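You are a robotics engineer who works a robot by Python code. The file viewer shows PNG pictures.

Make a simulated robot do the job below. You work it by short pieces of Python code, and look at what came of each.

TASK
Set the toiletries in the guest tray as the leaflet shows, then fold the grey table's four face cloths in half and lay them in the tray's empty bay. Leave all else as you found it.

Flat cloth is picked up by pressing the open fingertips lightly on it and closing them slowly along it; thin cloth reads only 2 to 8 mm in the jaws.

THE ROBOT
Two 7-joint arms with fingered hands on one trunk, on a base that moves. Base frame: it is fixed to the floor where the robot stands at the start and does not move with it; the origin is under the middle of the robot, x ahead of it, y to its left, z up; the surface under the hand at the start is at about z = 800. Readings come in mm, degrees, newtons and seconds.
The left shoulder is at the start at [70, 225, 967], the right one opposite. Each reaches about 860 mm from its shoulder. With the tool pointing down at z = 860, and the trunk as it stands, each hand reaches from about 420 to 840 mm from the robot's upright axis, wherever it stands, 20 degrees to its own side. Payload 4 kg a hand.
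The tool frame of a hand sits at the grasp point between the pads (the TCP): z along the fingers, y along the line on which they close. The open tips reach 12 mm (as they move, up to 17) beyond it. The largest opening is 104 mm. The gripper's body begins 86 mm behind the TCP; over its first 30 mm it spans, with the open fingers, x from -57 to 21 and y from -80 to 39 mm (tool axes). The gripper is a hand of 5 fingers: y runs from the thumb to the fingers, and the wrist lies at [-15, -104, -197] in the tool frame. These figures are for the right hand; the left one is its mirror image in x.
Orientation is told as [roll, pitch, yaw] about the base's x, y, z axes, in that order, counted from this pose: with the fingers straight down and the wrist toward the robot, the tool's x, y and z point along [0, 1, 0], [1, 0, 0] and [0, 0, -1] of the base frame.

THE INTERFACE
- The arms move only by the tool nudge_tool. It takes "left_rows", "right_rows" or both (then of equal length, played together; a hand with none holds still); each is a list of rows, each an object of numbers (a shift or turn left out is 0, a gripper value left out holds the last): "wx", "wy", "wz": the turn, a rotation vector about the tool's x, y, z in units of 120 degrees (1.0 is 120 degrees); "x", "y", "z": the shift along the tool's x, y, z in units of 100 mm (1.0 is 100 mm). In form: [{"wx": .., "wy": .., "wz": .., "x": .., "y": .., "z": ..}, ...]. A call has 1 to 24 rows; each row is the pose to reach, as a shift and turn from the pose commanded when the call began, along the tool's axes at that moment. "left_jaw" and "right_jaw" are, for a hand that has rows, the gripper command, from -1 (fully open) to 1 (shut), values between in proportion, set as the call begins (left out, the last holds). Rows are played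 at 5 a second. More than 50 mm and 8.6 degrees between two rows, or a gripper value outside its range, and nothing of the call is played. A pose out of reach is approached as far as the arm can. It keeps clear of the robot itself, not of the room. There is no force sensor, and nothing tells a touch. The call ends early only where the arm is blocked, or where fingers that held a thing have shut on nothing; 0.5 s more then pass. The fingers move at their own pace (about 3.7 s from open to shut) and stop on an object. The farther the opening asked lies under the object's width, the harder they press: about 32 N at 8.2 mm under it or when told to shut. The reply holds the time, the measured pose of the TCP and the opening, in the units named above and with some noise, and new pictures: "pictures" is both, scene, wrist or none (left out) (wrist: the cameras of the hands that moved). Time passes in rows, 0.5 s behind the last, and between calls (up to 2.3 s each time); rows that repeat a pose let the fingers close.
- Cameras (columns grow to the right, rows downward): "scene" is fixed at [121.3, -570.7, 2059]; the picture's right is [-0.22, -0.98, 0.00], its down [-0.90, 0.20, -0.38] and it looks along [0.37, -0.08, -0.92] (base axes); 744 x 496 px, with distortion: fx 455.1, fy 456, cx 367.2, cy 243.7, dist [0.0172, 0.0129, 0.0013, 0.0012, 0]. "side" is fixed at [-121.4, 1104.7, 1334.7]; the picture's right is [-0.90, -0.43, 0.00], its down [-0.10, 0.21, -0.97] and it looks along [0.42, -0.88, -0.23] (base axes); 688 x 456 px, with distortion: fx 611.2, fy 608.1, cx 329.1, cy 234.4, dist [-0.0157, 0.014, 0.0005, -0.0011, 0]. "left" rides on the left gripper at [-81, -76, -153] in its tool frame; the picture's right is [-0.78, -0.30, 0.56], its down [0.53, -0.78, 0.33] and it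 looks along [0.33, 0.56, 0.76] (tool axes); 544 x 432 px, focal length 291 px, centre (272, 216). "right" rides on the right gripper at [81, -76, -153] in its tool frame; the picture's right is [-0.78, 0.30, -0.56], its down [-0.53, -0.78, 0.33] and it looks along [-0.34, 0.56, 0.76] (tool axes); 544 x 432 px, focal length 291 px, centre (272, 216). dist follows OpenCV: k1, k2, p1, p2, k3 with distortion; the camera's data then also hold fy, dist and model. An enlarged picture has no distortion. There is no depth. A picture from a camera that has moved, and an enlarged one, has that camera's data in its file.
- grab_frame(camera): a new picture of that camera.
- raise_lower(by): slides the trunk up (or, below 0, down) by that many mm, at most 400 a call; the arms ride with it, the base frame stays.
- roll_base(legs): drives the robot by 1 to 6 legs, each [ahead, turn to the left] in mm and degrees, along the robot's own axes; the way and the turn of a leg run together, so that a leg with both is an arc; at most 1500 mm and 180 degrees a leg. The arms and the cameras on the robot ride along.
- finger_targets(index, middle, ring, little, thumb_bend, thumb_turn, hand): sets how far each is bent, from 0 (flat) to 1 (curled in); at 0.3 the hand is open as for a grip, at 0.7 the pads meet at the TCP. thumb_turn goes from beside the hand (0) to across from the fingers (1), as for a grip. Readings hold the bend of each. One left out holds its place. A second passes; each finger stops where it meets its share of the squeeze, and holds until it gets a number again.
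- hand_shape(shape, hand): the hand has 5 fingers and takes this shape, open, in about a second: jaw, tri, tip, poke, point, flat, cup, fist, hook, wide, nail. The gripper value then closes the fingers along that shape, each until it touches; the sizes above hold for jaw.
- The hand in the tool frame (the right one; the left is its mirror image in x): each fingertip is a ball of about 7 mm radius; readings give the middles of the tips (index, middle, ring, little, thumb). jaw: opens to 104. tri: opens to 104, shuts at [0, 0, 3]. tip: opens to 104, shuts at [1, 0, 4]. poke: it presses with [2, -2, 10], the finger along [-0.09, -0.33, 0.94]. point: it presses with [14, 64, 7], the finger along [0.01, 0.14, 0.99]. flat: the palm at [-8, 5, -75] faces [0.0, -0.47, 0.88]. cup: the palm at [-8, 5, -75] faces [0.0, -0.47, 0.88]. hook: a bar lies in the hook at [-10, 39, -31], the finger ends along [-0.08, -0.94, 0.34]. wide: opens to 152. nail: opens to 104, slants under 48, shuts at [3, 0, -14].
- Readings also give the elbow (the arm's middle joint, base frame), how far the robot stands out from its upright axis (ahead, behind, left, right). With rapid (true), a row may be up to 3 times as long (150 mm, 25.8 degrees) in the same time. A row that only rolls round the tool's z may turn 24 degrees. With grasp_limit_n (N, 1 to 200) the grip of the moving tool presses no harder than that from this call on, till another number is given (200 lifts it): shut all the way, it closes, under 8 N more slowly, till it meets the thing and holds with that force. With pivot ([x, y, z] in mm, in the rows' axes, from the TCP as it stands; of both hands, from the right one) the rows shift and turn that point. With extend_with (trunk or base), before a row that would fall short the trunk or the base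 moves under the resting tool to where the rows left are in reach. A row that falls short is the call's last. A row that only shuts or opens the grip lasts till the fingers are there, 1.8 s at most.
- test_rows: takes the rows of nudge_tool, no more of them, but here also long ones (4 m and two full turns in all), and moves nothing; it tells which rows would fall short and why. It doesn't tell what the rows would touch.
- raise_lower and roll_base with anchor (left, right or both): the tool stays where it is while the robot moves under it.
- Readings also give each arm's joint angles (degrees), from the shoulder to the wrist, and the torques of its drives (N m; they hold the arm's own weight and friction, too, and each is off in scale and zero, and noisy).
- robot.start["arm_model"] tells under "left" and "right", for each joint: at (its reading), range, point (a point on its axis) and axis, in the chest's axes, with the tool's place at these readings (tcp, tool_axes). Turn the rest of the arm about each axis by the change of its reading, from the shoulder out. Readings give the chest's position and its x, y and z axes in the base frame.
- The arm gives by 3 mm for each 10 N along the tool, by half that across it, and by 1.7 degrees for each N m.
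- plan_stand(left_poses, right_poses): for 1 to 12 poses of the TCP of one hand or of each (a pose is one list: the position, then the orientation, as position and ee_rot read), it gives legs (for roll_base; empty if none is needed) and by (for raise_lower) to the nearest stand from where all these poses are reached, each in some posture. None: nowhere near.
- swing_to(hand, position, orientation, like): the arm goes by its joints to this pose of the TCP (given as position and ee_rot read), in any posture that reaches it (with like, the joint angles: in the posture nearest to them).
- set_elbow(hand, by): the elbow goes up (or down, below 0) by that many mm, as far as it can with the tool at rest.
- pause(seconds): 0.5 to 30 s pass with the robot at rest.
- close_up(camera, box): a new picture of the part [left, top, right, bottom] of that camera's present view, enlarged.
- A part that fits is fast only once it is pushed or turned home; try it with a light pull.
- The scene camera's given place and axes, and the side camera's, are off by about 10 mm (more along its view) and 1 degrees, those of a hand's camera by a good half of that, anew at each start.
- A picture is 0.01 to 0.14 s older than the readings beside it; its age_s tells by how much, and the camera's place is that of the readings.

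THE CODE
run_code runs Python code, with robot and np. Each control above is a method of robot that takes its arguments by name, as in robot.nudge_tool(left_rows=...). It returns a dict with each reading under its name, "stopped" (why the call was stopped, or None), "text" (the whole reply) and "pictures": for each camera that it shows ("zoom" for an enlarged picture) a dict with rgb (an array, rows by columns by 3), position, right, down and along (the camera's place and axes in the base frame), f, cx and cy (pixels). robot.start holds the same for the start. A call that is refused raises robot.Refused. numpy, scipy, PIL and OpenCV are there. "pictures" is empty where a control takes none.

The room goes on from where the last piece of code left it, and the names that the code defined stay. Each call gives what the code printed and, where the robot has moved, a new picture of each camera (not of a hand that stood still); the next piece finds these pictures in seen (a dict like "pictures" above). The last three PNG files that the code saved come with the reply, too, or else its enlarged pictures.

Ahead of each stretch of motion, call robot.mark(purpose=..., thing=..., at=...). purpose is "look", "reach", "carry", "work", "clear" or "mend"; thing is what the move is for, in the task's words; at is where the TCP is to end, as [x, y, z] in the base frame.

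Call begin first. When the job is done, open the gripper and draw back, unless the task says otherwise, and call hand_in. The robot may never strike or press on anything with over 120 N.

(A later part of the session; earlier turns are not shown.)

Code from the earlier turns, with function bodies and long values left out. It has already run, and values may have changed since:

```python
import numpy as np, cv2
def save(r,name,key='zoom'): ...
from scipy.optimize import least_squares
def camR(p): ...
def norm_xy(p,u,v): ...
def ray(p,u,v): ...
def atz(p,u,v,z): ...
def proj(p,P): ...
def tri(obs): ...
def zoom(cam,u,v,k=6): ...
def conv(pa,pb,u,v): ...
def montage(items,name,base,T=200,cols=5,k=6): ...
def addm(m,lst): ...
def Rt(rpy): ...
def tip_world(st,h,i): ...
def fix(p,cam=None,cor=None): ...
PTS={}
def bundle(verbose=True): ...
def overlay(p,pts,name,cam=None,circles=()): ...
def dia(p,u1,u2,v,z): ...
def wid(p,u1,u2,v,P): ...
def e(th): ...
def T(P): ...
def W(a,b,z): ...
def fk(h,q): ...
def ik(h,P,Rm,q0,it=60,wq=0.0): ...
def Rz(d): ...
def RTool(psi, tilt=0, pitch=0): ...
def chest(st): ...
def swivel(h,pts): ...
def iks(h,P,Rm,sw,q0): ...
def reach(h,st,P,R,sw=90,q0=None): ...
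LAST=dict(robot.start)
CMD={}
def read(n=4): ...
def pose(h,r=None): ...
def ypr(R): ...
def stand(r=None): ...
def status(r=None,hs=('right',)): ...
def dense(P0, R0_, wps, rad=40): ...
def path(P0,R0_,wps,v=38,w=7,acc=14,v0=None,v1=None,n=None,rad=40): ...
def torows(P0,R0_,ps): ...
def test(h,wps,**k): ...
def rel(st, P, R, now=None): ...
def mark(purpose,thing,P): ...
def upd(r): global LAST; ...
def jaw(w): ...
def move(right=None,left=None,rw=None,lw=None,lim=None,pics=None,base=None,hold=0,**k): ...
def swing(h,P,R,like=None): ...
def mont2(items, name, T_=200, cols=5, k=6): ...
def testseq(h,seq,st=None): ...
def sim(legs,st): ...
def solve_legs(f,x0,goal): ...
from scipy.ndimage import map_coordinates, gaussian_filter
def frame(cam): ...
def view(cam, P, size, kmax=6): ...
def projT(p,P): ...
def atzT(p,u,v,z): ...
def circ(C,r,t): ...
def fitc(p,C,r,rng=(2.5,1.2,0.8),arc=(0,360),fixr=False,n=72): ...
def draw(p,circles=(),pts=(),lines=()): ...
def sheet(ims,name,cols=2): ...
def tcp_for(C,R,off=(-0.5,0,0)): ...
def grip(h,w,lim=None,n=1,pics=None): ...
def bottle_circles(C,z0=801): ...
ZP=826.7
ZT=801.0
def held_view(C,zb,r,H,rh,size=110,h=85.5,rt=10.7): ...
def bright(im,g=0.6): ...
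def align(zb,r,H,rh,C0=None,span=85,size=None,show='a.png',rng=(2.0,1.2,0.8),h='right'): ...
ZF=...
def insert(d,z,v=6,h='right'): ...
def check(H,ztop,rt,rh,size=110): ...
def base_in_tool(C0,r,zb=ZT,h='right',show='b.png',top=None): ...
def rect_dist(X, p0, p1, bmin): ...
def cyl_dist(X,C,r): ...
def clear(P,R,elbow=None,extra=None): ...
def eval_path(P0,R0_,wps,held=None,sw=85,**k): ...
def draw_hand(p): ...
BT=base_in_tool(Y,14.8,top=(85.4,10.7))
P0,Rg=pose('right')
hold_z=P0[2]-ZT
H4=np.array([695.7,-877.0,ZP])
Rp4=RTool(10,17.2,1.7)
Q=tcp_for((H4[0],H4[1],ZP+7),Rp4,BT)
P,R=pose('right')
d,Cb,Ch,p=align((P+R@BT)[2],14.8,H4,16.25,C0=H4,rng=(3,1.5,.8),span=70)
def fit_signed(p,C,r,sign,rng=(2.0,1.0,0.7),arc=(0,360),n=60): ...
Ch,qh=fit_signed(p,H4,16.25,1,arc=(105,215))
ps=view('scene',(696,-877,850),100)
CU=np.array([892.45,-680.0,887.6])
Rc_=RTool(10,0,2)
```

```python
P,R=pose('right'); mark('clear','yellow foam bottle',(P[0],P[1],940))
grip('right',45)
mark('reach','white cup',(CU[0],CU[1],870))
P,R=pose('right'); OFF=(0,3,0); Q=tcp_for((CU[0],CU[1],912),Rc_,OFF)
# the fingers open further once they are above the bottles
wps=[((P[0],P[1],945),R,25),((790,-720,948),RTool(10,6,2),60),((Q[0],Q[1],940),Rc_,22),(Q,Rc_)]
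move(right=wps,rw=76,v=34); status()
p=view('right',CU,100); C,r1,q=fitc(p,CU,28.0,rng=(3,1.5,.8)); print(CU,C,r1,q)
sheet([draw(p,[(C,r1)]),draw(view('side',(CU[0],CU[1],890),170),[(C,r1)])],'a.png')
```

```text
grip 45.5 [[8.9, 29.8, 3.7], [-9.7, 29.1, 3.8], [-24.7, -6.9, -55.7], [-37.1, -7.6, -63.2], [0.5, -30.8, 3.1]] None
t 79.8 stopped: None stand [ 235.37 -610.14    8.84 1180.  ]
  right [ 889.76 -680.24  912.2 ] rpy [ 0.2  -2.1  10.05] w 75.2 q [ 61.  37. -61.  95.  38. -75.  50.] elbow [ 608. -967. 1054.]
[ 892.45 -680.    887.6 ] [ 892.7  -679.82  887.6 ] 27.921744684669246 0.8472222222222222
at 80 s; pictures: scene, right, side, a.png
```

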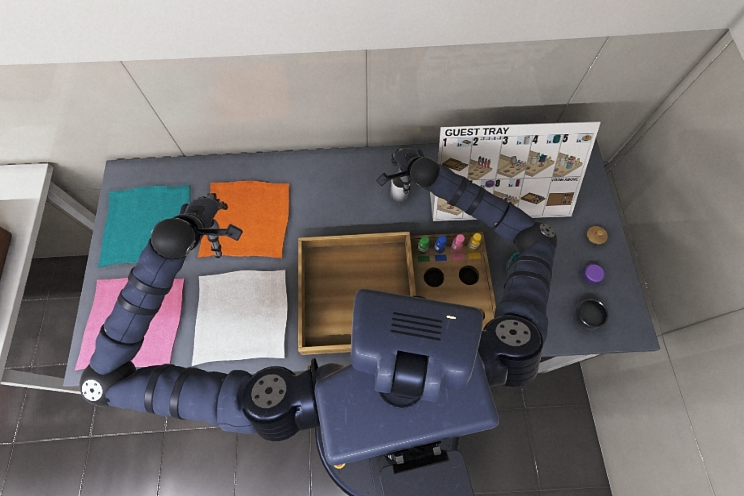

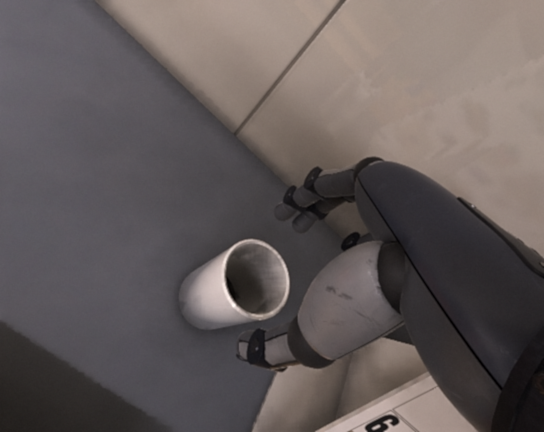

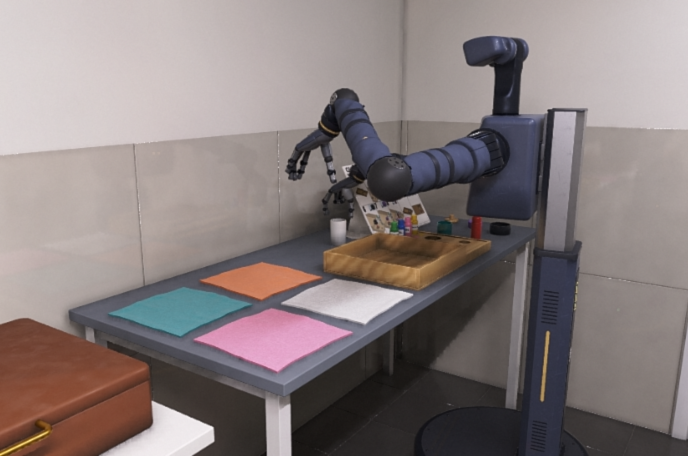

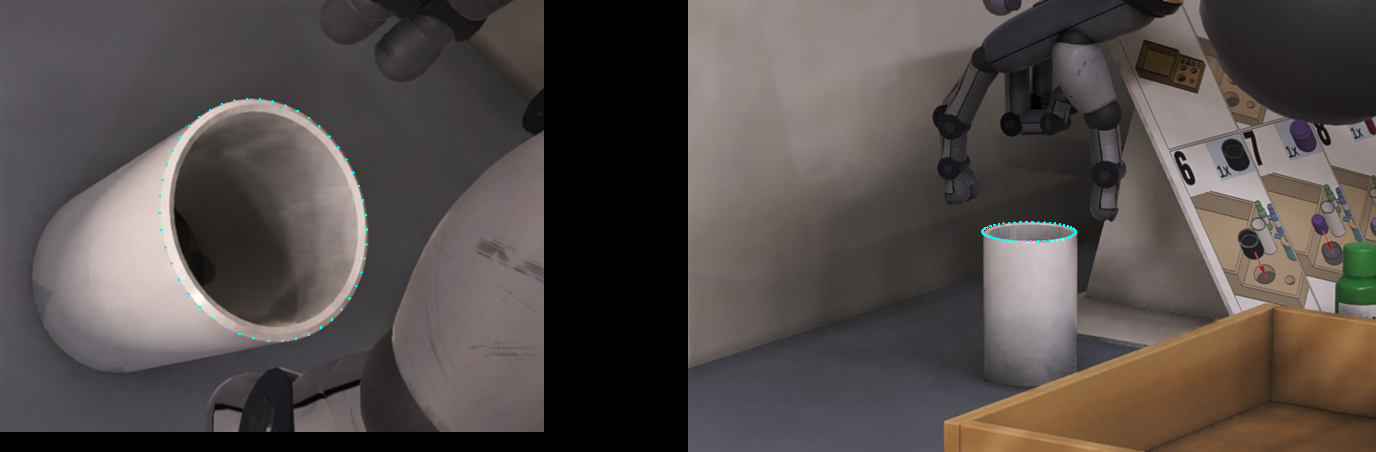

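```python
CU=C
move(right=[(tcp_for((CU[0],CU[1],869),Rc_,OFF),Rc_)],v=16,acc=8)
grip('right',0,lim=15); status()
P0,Rg=pose('right'); hold_z=P0[2]-ZT
mark('carry','white cup',(605,-753,ZF+hold_z))
move(right=[((P0[0],P0[1],985),Rg)],v=30,acc=10); status()
P,R=pose('right'); BT=base_in_tool(CU,27.8,zb=P[2]-hold_z,top=(86.6,27.9))
R10=RTool(10,0,2); R0_=RTool(0,0,2); Rl=RTool(-20,0,2)
seq2=[((605,-753,985),R10),((605,-753,875),R10),((605,-753,945),R10),((627,-997,930),R10),((627,-997,840),R10),((627,-997,915),R10),((605,-854,915),R10),((605,-854,846),R10),((605,-854,900),R10),((712,-1253,900),Rl),((712,-1253,822),Rl),((605,-854,920),R10),((600,-1170,900),R0_),((475,-1170,822),R0_),((475,-1170,960),R0_),((489,-761,960),R0_),((489,-761,838),R0_),((594,-1209,920),R0_),((594,-1209,815),R0_),((489,-761,930),R0_),((510,-1008,930),R0_),((510,-1008,855),R0_),((490,-862,930),R0_),((490,-862,862),R0_)]
for st in [(37,-641,8.8,1180),(45,-660,3,1180),(60,-690,0,1180),(80,-700,-5,1180),(40,-700,0,1180),(20,-700,8,1180),(60,-740,0,1180)]:
    print(st); testseq('right',seq2,st)
```

```text
grip 47.9 [[9.1, 29.9, 3.7], [-7.6, 31.1, 3.1], [-25.0, -6.5, -60.3], [-35.6, -8.0, -66.4], [1.0, -33.0, 3.0]] None
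t 82.8 stopped: None stand [ 235.49 -610.22    8.84 1180.  ]
  right [ 889.81 -680.54  868.7 ] rpy [-0.3  -2.   10.05] w 47.9 q [ 57.  36. -63.  93.  34. -70.  51.] elbow [ 601. -964. 1036.]
t 84.5 stopped: None stand [ 235.7  -610.28    8.84 1180.1 ]
  right [ 889.84 -680.74  985.  ] rpy [-0.3  -1.9  10.05] w 47.5 q [ 68.  37. -59.  96.  44. -83.  48.] elbow [ 623. -964. 1086.]
base [ 892.19 -680.54  917.3 ] 1.0 in tool [ 0.14  0.1  67.74]
(37, -641, 8.8, 1180)
Traceback (most recent call last):
  File "code42", line 12, in <module>
    print(st); testseq('right',seq2,st)
               ~~~~~~~^^^^^^^^^^^^^^^^^
  File "code17", line 4, in testseq
    r=robot.test_rows(**{h+'_rows':torows(P,R,[(np.array(a,float),b) for a,b in ps])}); print(r['text'].split('\n')[0][:700]); return r
Refused: row 20 goes too far
at 85 s; pictures: scene, right, side, b.png
```

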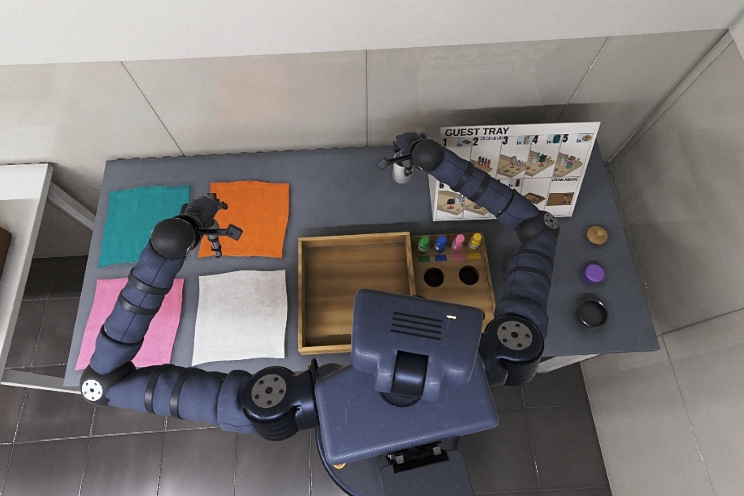

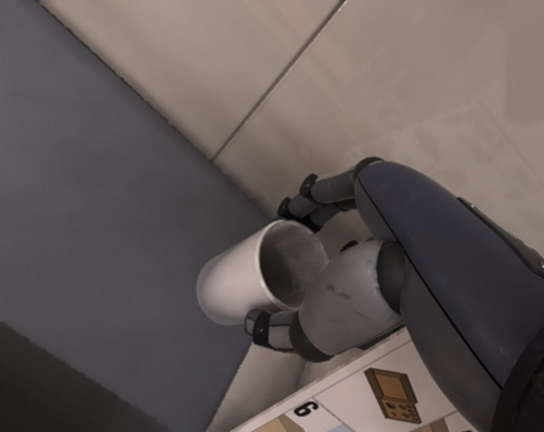

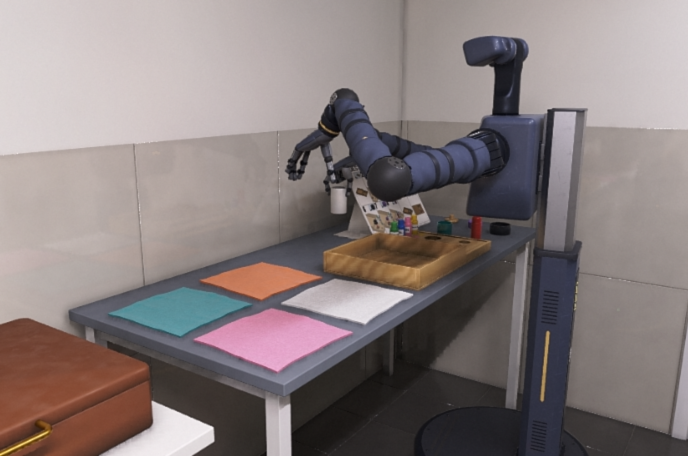

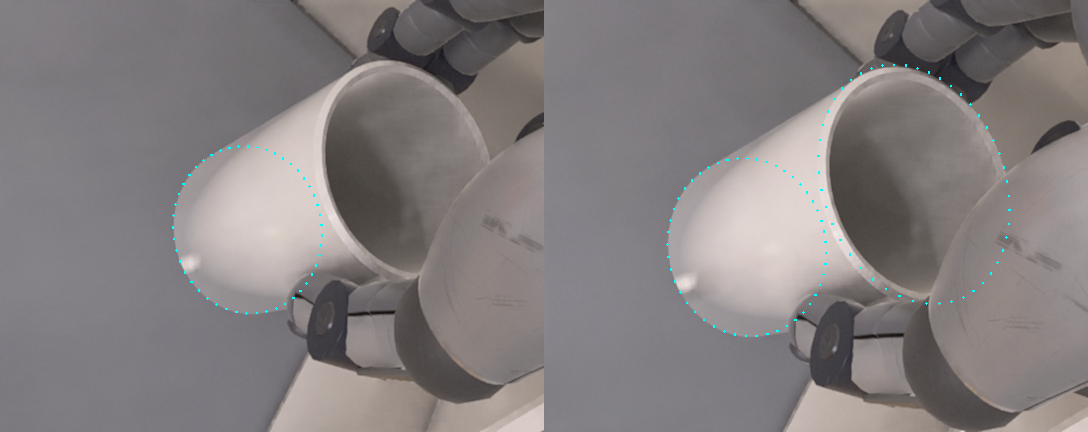

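```python
seqA=seq2[:17]; seqB=[seq2[i] for i in (15,17,18,19,20,21,22,23)]
for st in [(37,-641,8.8,1180),(45,-660,3,1180),(60,-690,0,1180),(80,-700,-5,1180),(40,-700,0,1180),(20,-700,8,1180),(60,-740,0,1180)]:
    print(st); testseq('right',seqA,st); testseq('right',seqB,st)
```

```text
(37, -641, 8.8, 1180)
every row is in reach
every row is in reach
(45, -660, 3, 1180)
every row is in reach
every row is in reach
(60, -690, 0, 1180)
every row is in reach
every row is in reach
(80, -700, -5, 1180)
every row is in reach
every row is in reach
(40, -700, 0, 1180)
every row is in reach
every row is in reach
(20, -700, 8, 1180)
every row is in reach
every row is in reach
(60, -740, 0, 1180)
every row is in reach
every row is in reach
at 85 s; pictures: scene, side
```

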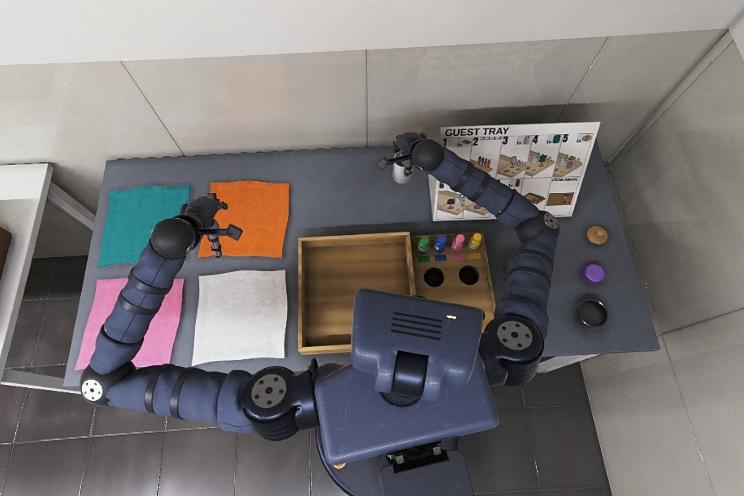

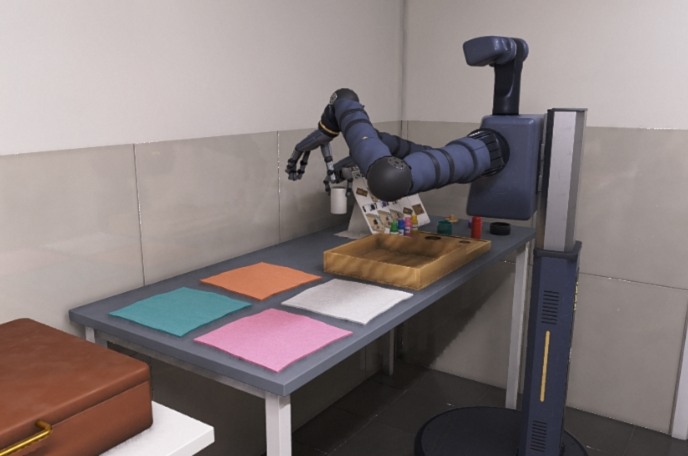

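```python
upd(robot.roll_base(legs=[[-200,0]])); status()
HC=np.array([607.6,-752.9,ZP])
p=view('right',HC,100); C,r1,q=fitc(p,HC,29.15,rng=(3,1.5,.8)); print('hcup',C,r1,q)
im1=bright(draw(p,[(C,r1)]))
if q>0.5 and np.linalg.norm(C-HC)<3: HC=C
P,R=pose('right'); Q=tcp_for((HC[0],HC[1],ZP+7),Rg,BT)
move(right=[((Q[0],Q[1],P[2]-3),Rg,28),(Q,Rg)],v=28,acc=10); status()
def align(zb,r,H,rh,C0=None,span=80,size=None,show='a.png',rng=(2.5,1.2,0.8),h='right',extra=()):
    P,R=pose(h); C0=np.array([C0[0],C0[1],zb])
    p=view(h,(C0+H)/2,size or 3.0*rh); cam=T(fix(p)['position']); be=np.degrees(np.arctan2(cam[1]-C0[1],cam[0]-C0[0]))
    Cb,rb,qb=fitc(p,C0,r,rng=rng,arc=(be-span,be+span),fixr=True)
    Ch,qh=fit_signed(p,H,rh,1,arc=(be-span+15,be+span-15))
    Cb2,rb2,qb2=fitc(p,Cb,r,rng=(0.8,0.6),arc=(be-span,be+span))
    print('bottom',Cb,round(qb,2),'free r',round(rb2,2),Cb2,'hole',Ch,round(qh,2),'shift',(Ch-Cb)[:2])
    sheet([bright(draw(p)),bright(draw(p,[(Cb,r),(Ch,rh,(255,255,0))]))]+list(extra),show,3)
    return (Ch-Cb)[:2],Cb,Ch,p
P,R=pose('right'); X=P+R@BT
d,Cb,Ch,p=align(X[2],27.8,HC,29.15,C0=X,extra=[im1])
```

```text
t 86.8 stopped: None stand [  37.9  -641.28    8.89 1180.1 ]
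  right [ 692.3  -711.39  984.5 ] rpy [-0.3  -1.9  10.15] w 47.3 q [ 68.  37. -59.  96.  44. -83.  48.] elbow [ 424. -994. 1086.]
hcup [ 607.48 -752.89  826.7 ] 29.1581953326048 0.6111111111111112
t 88.7 stopped: None stand [  37.11 -641.41    8.89 1180.5 ]
  right [ 604.6  -753.36  901.2 ] rpy [-0.3  -1.9  10.15] w 47.3 q [ 53.  50. -60. 116.  36. -78.  58.] elbow [  361. -1063.  1052.]
bottom [ 606.81 -753.24  833.5 ] 1.0 free r 28.0 [ 607.03 -753.37  833.5 ] hole [ 607.65 -753.07  826.7 ] 1.0 shift [0.83 0.17]
at 89 s; pictures: scene, right, left, side, a.png
```

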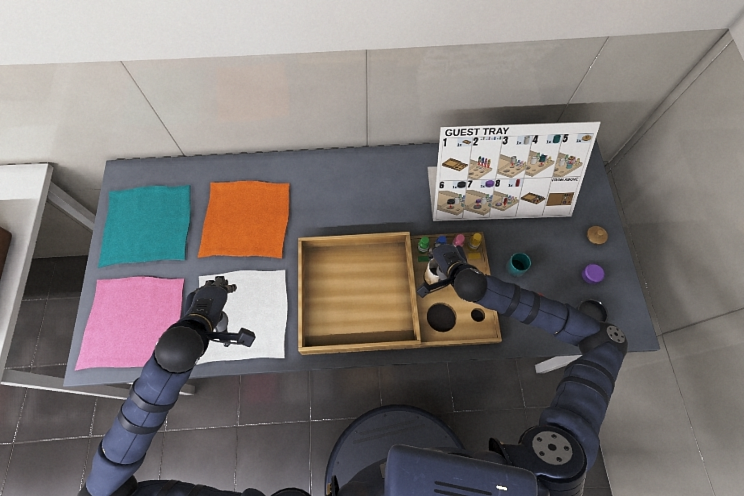

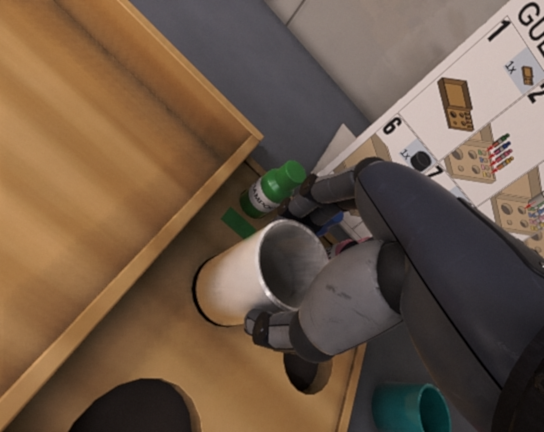

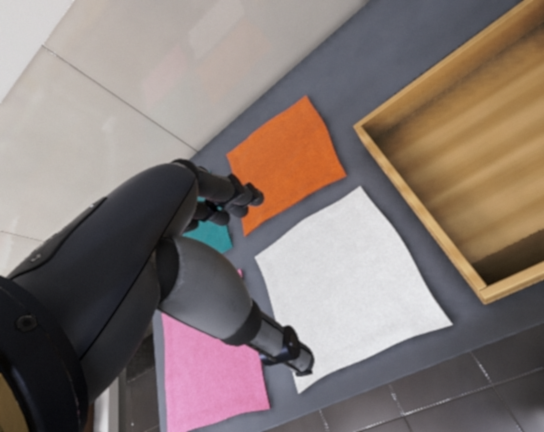

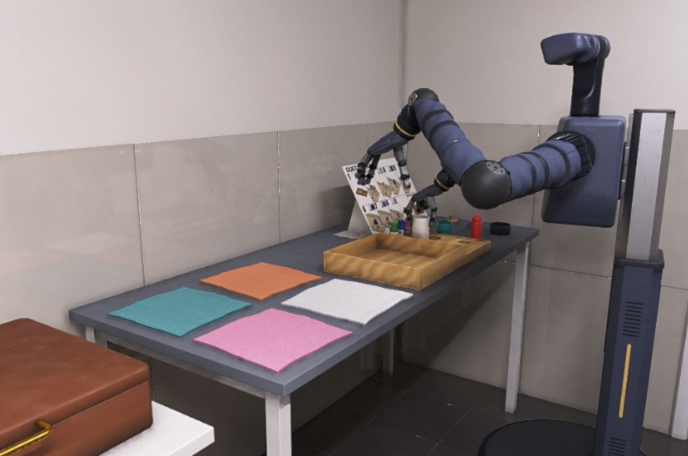

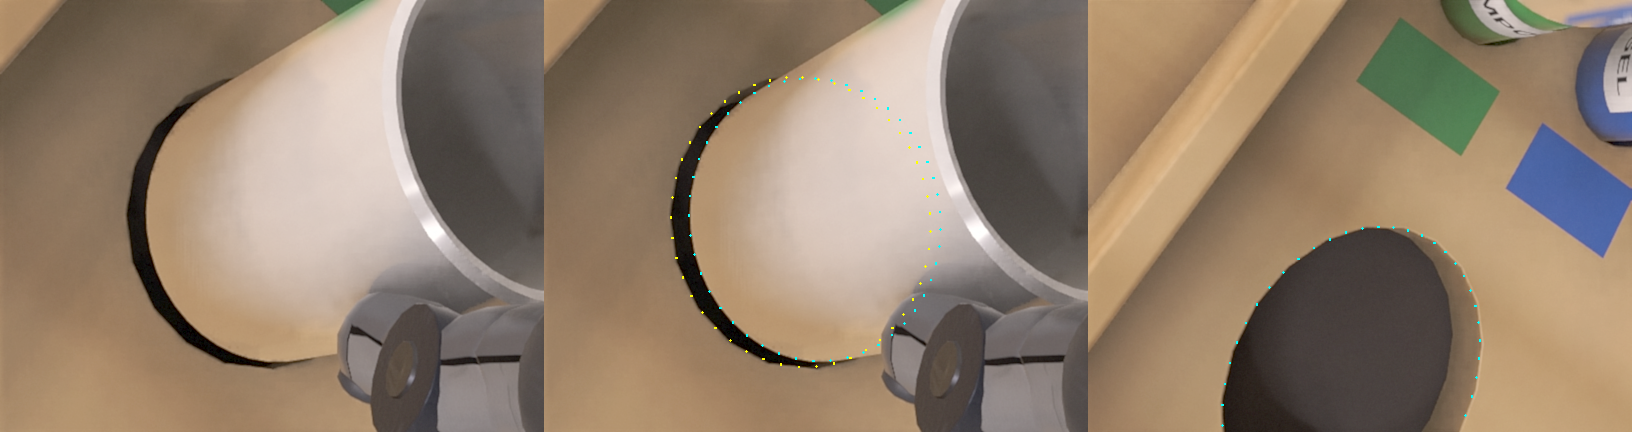

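```python
insert((0.5,0.4),ZF+hold_z-0.3)
check(HC,ZF+86.6,27.9,29.15,size=130)
```

```text
t 90.4 stopped: None stand [  36.79 -641.26    8.89 1180.5 ]
  right [ 604.68 -752.63  876.6 ] rpy [-0.3  -2.   10.15] w 47.3 q [ 50.  50. -62. 115.  33. -75.  58.] elbow [  356. -1062.  1042.]
at 90 s; pictures: scene, right, side, a.png
```

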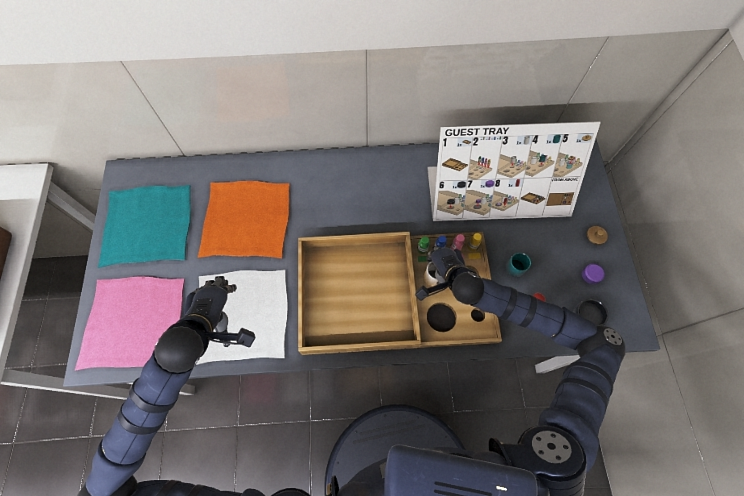

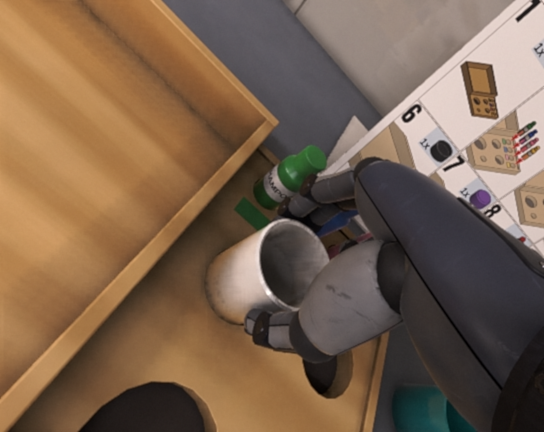

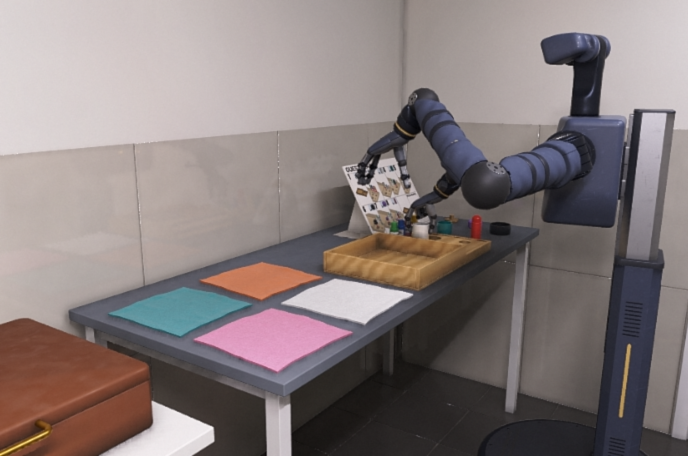

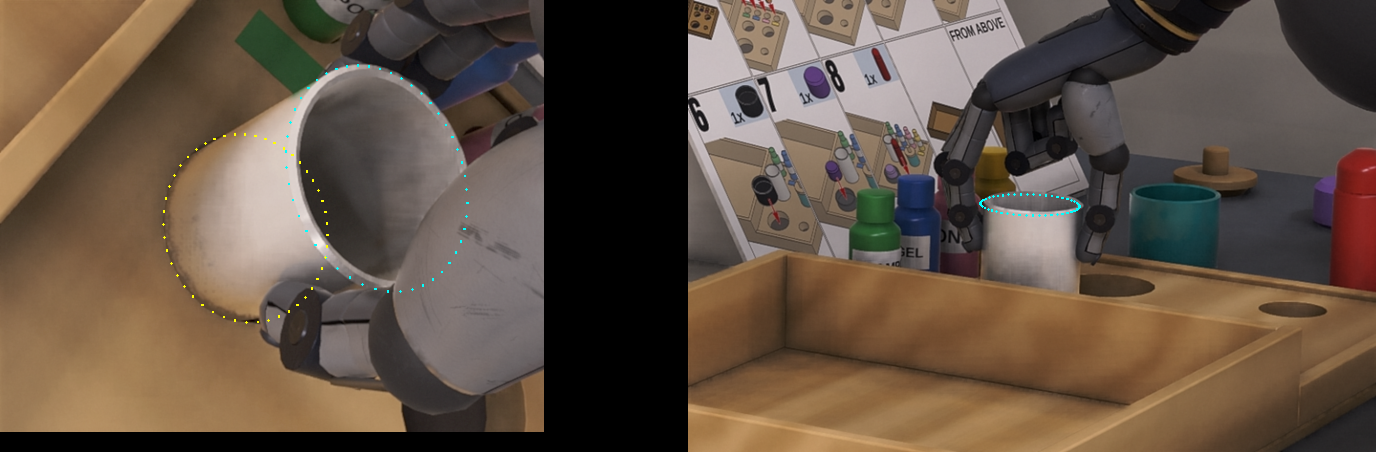

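```python
P,R=pose('right'); mark('clear','white cup',(P[0],P[1],930))
grip('right',72)
TE=T(PTS['tealT'])+[0.5,0.3,0]
mark('reach','teal jar',(TE[0],TE[1],840))
P,R=pose('right'); Q=tcp_for((TE[0],TE[1],880),R10,OFF)
move(right=[((P[0],P[1],928),R,20),((Q[0]-5,Q[1],928),R10,35),(Q,R10)],v=34); status()
p=view('right',TE,100); C,r1,q=fitc(p,TE,28.0,rng=(3,1.5,.8)); print(TE,C,r1,q)
sheet([draw(p,[(C,r1),(C*[1,1,0]+[0,0,ZT],r1)]),draw(view('side',(TE[0],TE[1],870),170),[(C,r1)])],'a.png')
```

```text
grip 72.9 [[7.7, 42.9, 4.3], [-8.5, 43.0, 3.9], [-24.4, -7.5, -57.2], [-37.1, -7.3, -63.6], [0.4, -43.6, 3.0]] None
t 94.8 stopped: None stand [  36.85 -641.66    8.89 1179.6 ]
  right [ 626.24 -997.92  879.6 ] rpy [-0.2  -2.   10.15] w 72.9 q [ 42.  81. -55. 103.  62. -43.  28.] elbow [  245. -1164.  1135.]
[ 629.58 -996.85  854.11] [ 630.47 -997.11  854.11] 26.680702720102584 0.7083333333333334
at 95 s; pictures: scene, right, side, a.png
```

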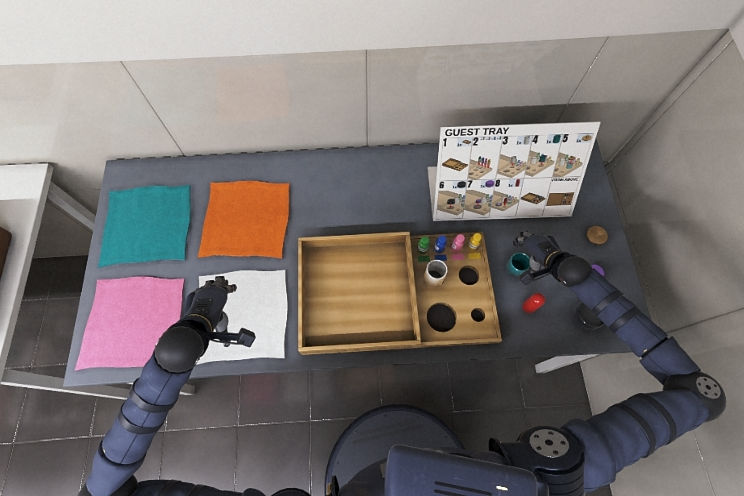

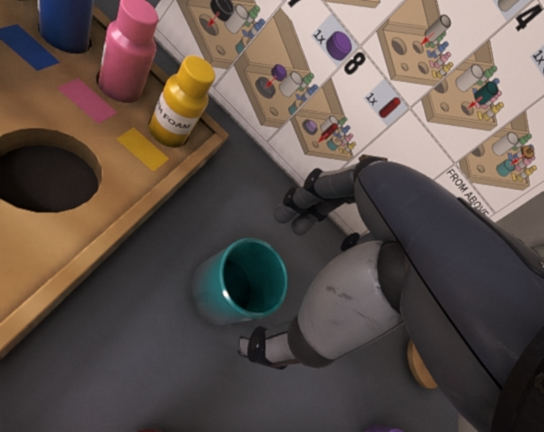

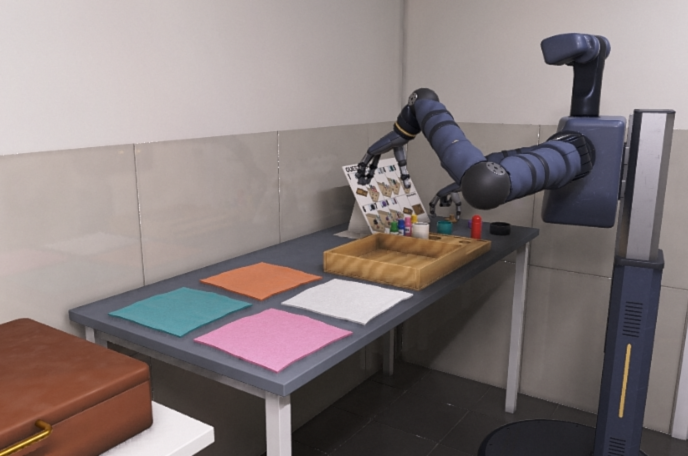

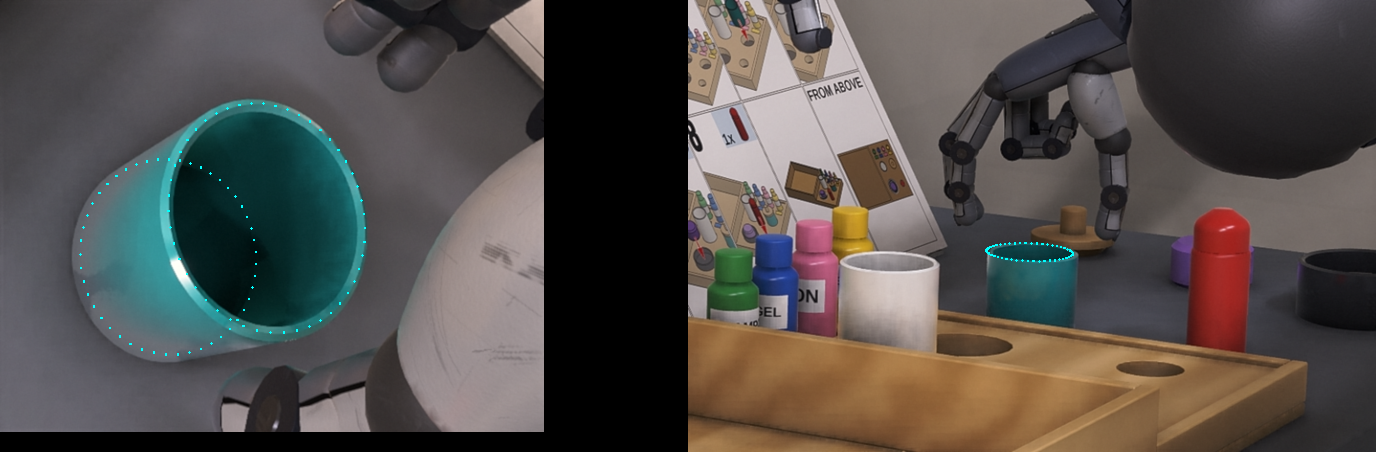

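```python
C,q=fit_signed(p,TE,25.3,1,rng=(2.5,1.2,.8)); C2,ri,q2=fitc(p,C,25.3,rng=(0.9,0.6)); print(C,q,C2,ri,q2)
if q2>0.5 and np.linalg.norm(C2-TE)<3: TE=C2
move(right=[(tcp_for((TE[0],TE[1],840),R10,OFF),R10)],v=16,acc=8)
grip('right',0,lim=15); status()
P0,Rg=pose('right'); hold_z=P0[2]-ZT
BT=base_in_tool(TE,27.8,top=(53.1,27.9))
if 42<LAST['right_width']<56:
    HT=np.array([607.6,-853.1,ZP]); Q=tcp_for((HT[0],HT[1],ZP+7),Rg,BT)
    mark('carry','teal jar',(Q[0],Q[1],ZF+hold_z))
    move(right=[((P0[0],P0[1],897),Rg,25),((Q[0],Q[1],895),Rg,18),(Q,Rg)],v=28,acc=10); status()
    P,R=pose('right'); X=P+R@BT
    d,Cb,Ch,p=align(X[2],27.8,HT,29.15,C0=X)
```

```text
[ 629.52 -996.16  854.11] 0.6166666666666667 [ 629.49 -996.14  854.11] 25.349768433412226 0.625
grip 47.3 [[9.5, 31.6, 4.2], [-8.8, 29.8, 3.8], [-25.0, -7.0, -60.0], [-35.4, -7.6, -65.8], [0.1, -32.3, 3.0]] None
t 97.6 stopped: None stand [  36.84 -641.56    8.89 1179.6 ]
  right [ 626.36 -996.18  839.9 ] rpy [ 0.2  -2.1   9.55] w 47.3 q [ 38.  78. -57. 100.  58. -39.  31.] elbow [  250. -1160.  1121.]
base [ 628.39 -996.28  801.  ] 0.86 in tool [-0.58  0.56 38.94]
t 100.0 stopped: None stand [  37.05 -641.62    8.89 1179.8 ]
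  right [ 605.22 -853.31  872.9 ] rpy [ 0.2  -2.1   9.55] w 46.8 q [ 45.  66. -57. 115.  41. -62.  52.] elbow [  299. -1125.  1080.]
bottom [ 606.74 -853.65  834.  ] 0.89 free r 28.01 [ 606.93 -853.83  834.  ] hole [ 607.76 -853.11  826.7 ] 1.0 shift [1.02 0.54]
at 100 s; pictures: scene, right, side, b.png, a.png
```

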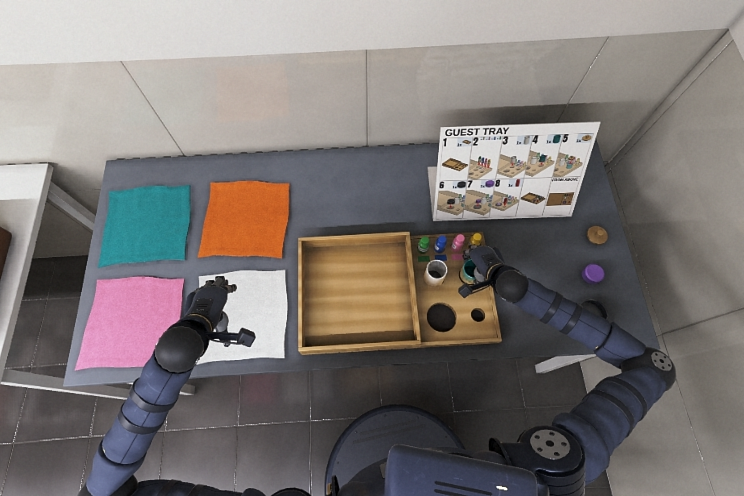

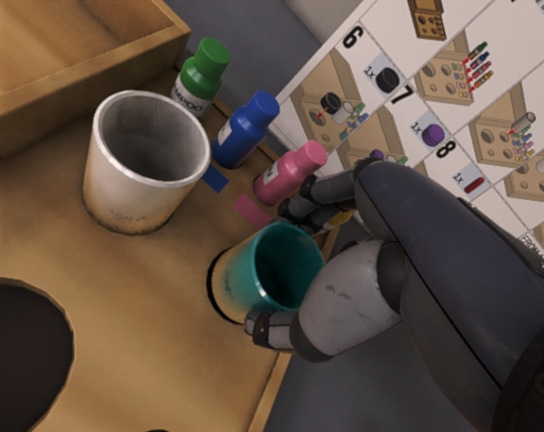

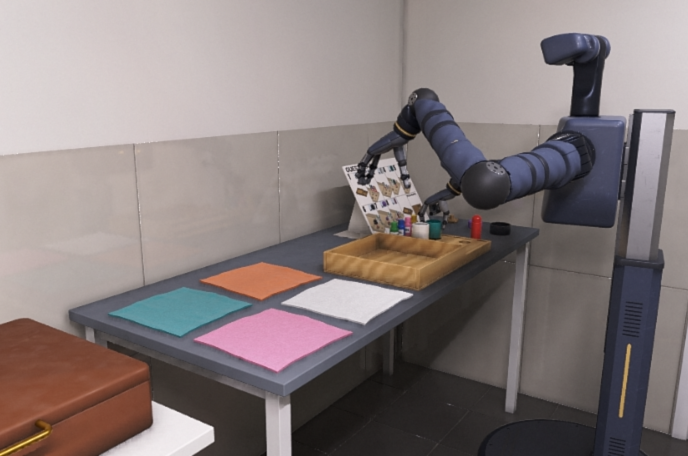

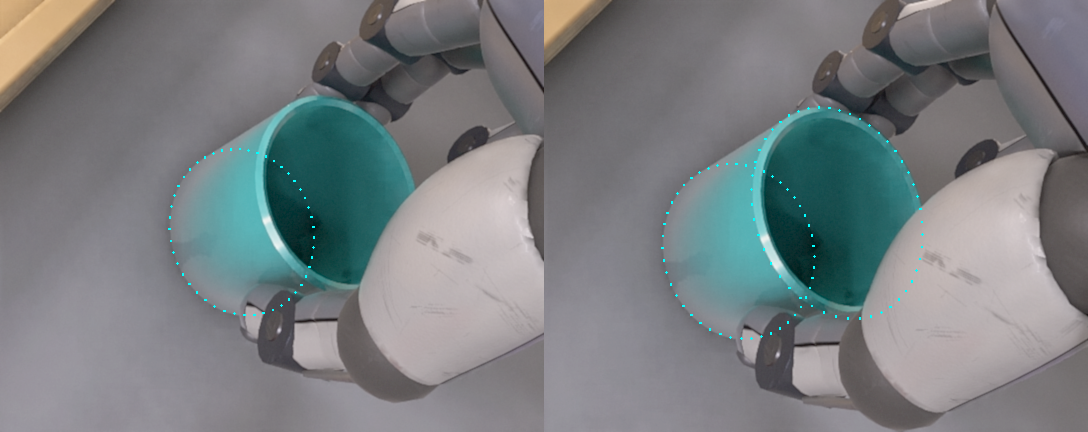

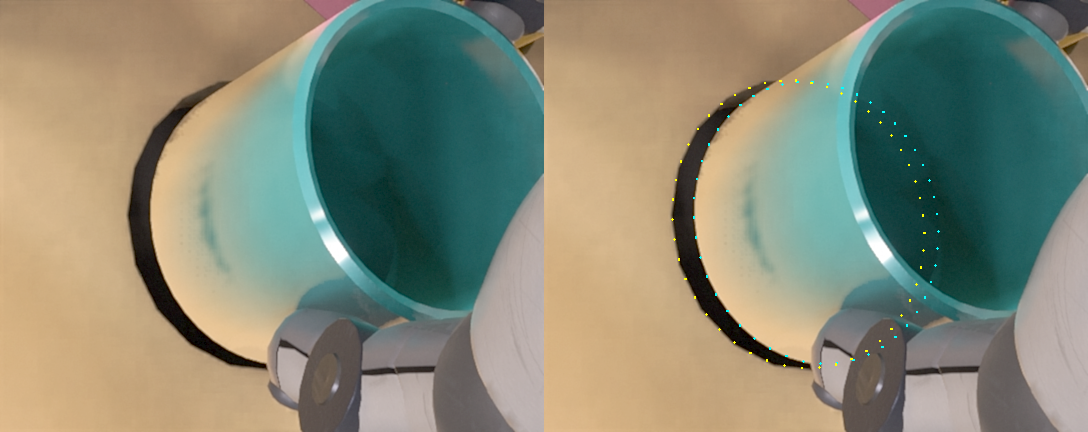

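```python
insert((0.9,0.65),ZF+hold_z-0.7)
check(HT,ZF+53.1,27.9,29.15,size=130)
LD=T(PTS['lidT']); print(LD)
pl=view('scene',LD-[0,0,10],90); pl2=view('side',LD-[0,0,10],90)
cs=[(LD,9),(LD-[0,0,17],29.5),(LD-[0,0,22],29.5,(255,0,0))]
sheet([draw(pl,cs).crop((222,100,522,400)).resize((600,600)),draw(pl2,cs).crop((194,76,494,376)).resize((600,600))],'b.png')
```

```text
t 101.5 stopped: None stand [  36.41 -641.43    8.89 1179.9 ]
  right [ 606.19 -852.44  847.5 ] rpy [ 0.2  -2.2   9.65] w 46.8 q [ 42.  64. -58. 113.  37. -59.  53.] elbow [  298. -1122.  1070.]
[  714.08 -1253.2    829.4 ]
at 102 s; pictures: scene, right, side, a.png, b.png
```

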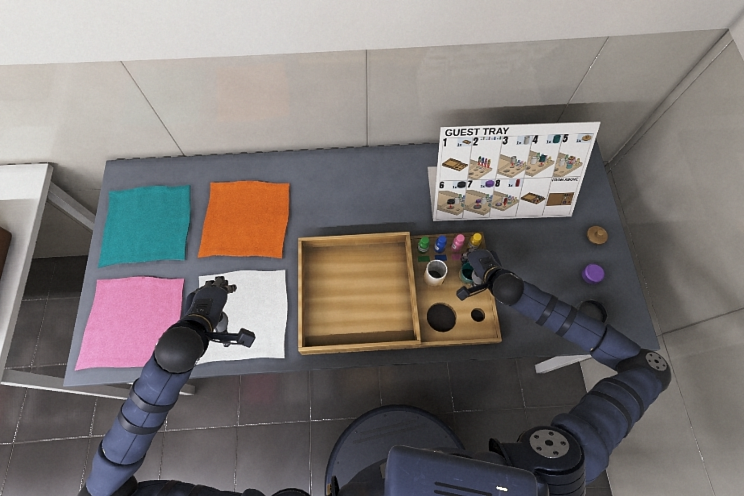

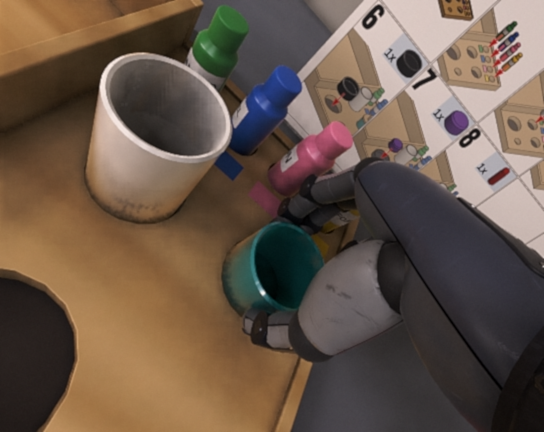

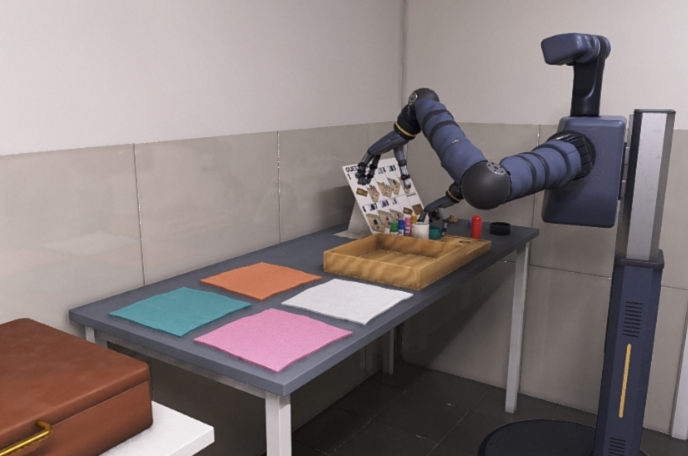

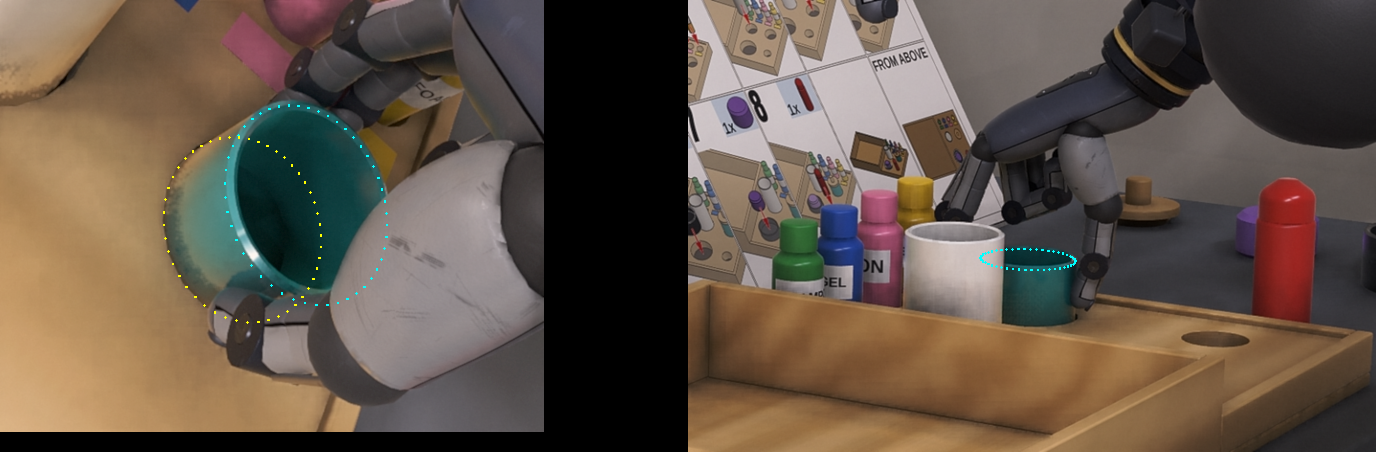

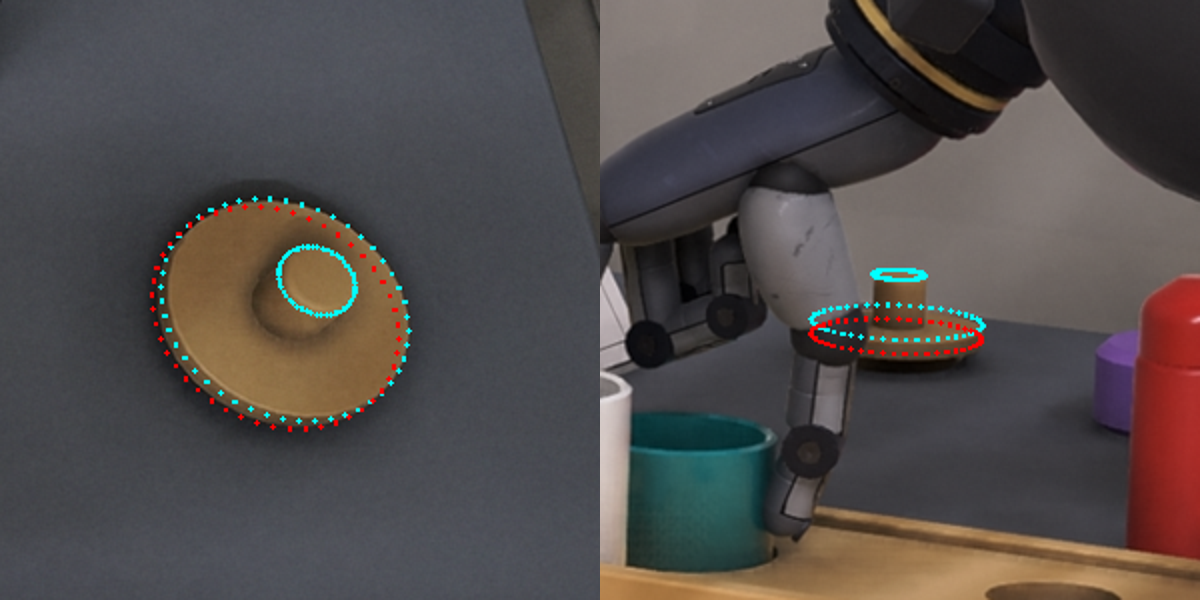

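```python
P,R=pose('right'); mark('clear','teal jar',(P[0],P[1],890))
grip('right',68)
P,R=pose('right')
Rl=RTool(-15,0,2); Q=tcp_for((LD[0],LD[1],852),Rl,OFF)
print(testseq('right',[((P[0],P[1],900),R),((640,-1000,900),R10),(Q+[0,0,25],Rl),(Q-[0,0,27],Rl)])['text'][:30])
mark('reach','wooden lid',(LD[0],LD[1],826))
ps=path(P,R,[((P[0],P[1],905),R,25),((625,-1000,900),RTool(5,0,2),80),((Q[0],Q[1],885),Rl,25),(Q,Rl)],v=38)
def play(h,ps,splits,base=None,lim=None):
    # plays a pose list; splits: {row index: opening} for gripper changes on the way
    st=base or pose(h); idx=sorted(set([0]+list(splits)))+[len(ps)]
    for a,b in zip(idx[:-1],idx[1:]):
        k={h+'_rows':torows(*st,ps[a:b])}
        if a in splits: k[h+'_jaw']=jaw(splits[a])
        r=upd(robot.nudge_tool(**k)); st=ps[b-1]; CMD[h]=st
        if r['stopped']: print('STOPPED',r['stopped']); break
i0=next(i for i,(a,b) in enumerate(ps) if a[2]>875)+1; print(len(ps),i0)
play('right',ps,{i0:38}); status()
p=view('right',LD-[0,0,17],90); C,r1,q=fitc(p,LD-[0,0,17],28.5,rng=(3,1.5,.8)); print(LD,C,r1,q)
C2,r2,q2=fitc(p,C+[0,0,17],8.7,rng=(1.5,.8),fixr=True); print(C2,q2)
sheet([bright(draw(p)),bright(draw(p,[(C,r1),(C2,r2)]))],'a.png')
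```

```text
grip 69.8 [[8.8, 40.7, 3.8], [-8.1, 40.0, 3.8], [-25.0, -6.5, -56.1], [-37.0, -8.4, -64.1], [1.4, -41.9, 2.7]] None
every row is in reach
every row is in reach
right fi
15 2
t 107.0 stopped: None stand [  36.65 -641.69    8.89 1178.9 ]
  right [  711.25 -1252.82   851.8 ] rpy [  0.1   -1.9  -14.85] w 37.1 q [ 54.  64. -52.  40.  81. -43.  -7.] elbow [  318. -1119.  1095.]
[  714.08 -1253.2    829.4 ] [  713.35 -1253.69   812.4 ] 29.882367419667915 0.4861111111111111
[  714.17 -1254.23   829.4 ] 0.7083333333333334
at 107 s; pictures: scene, right, side, a.png
```

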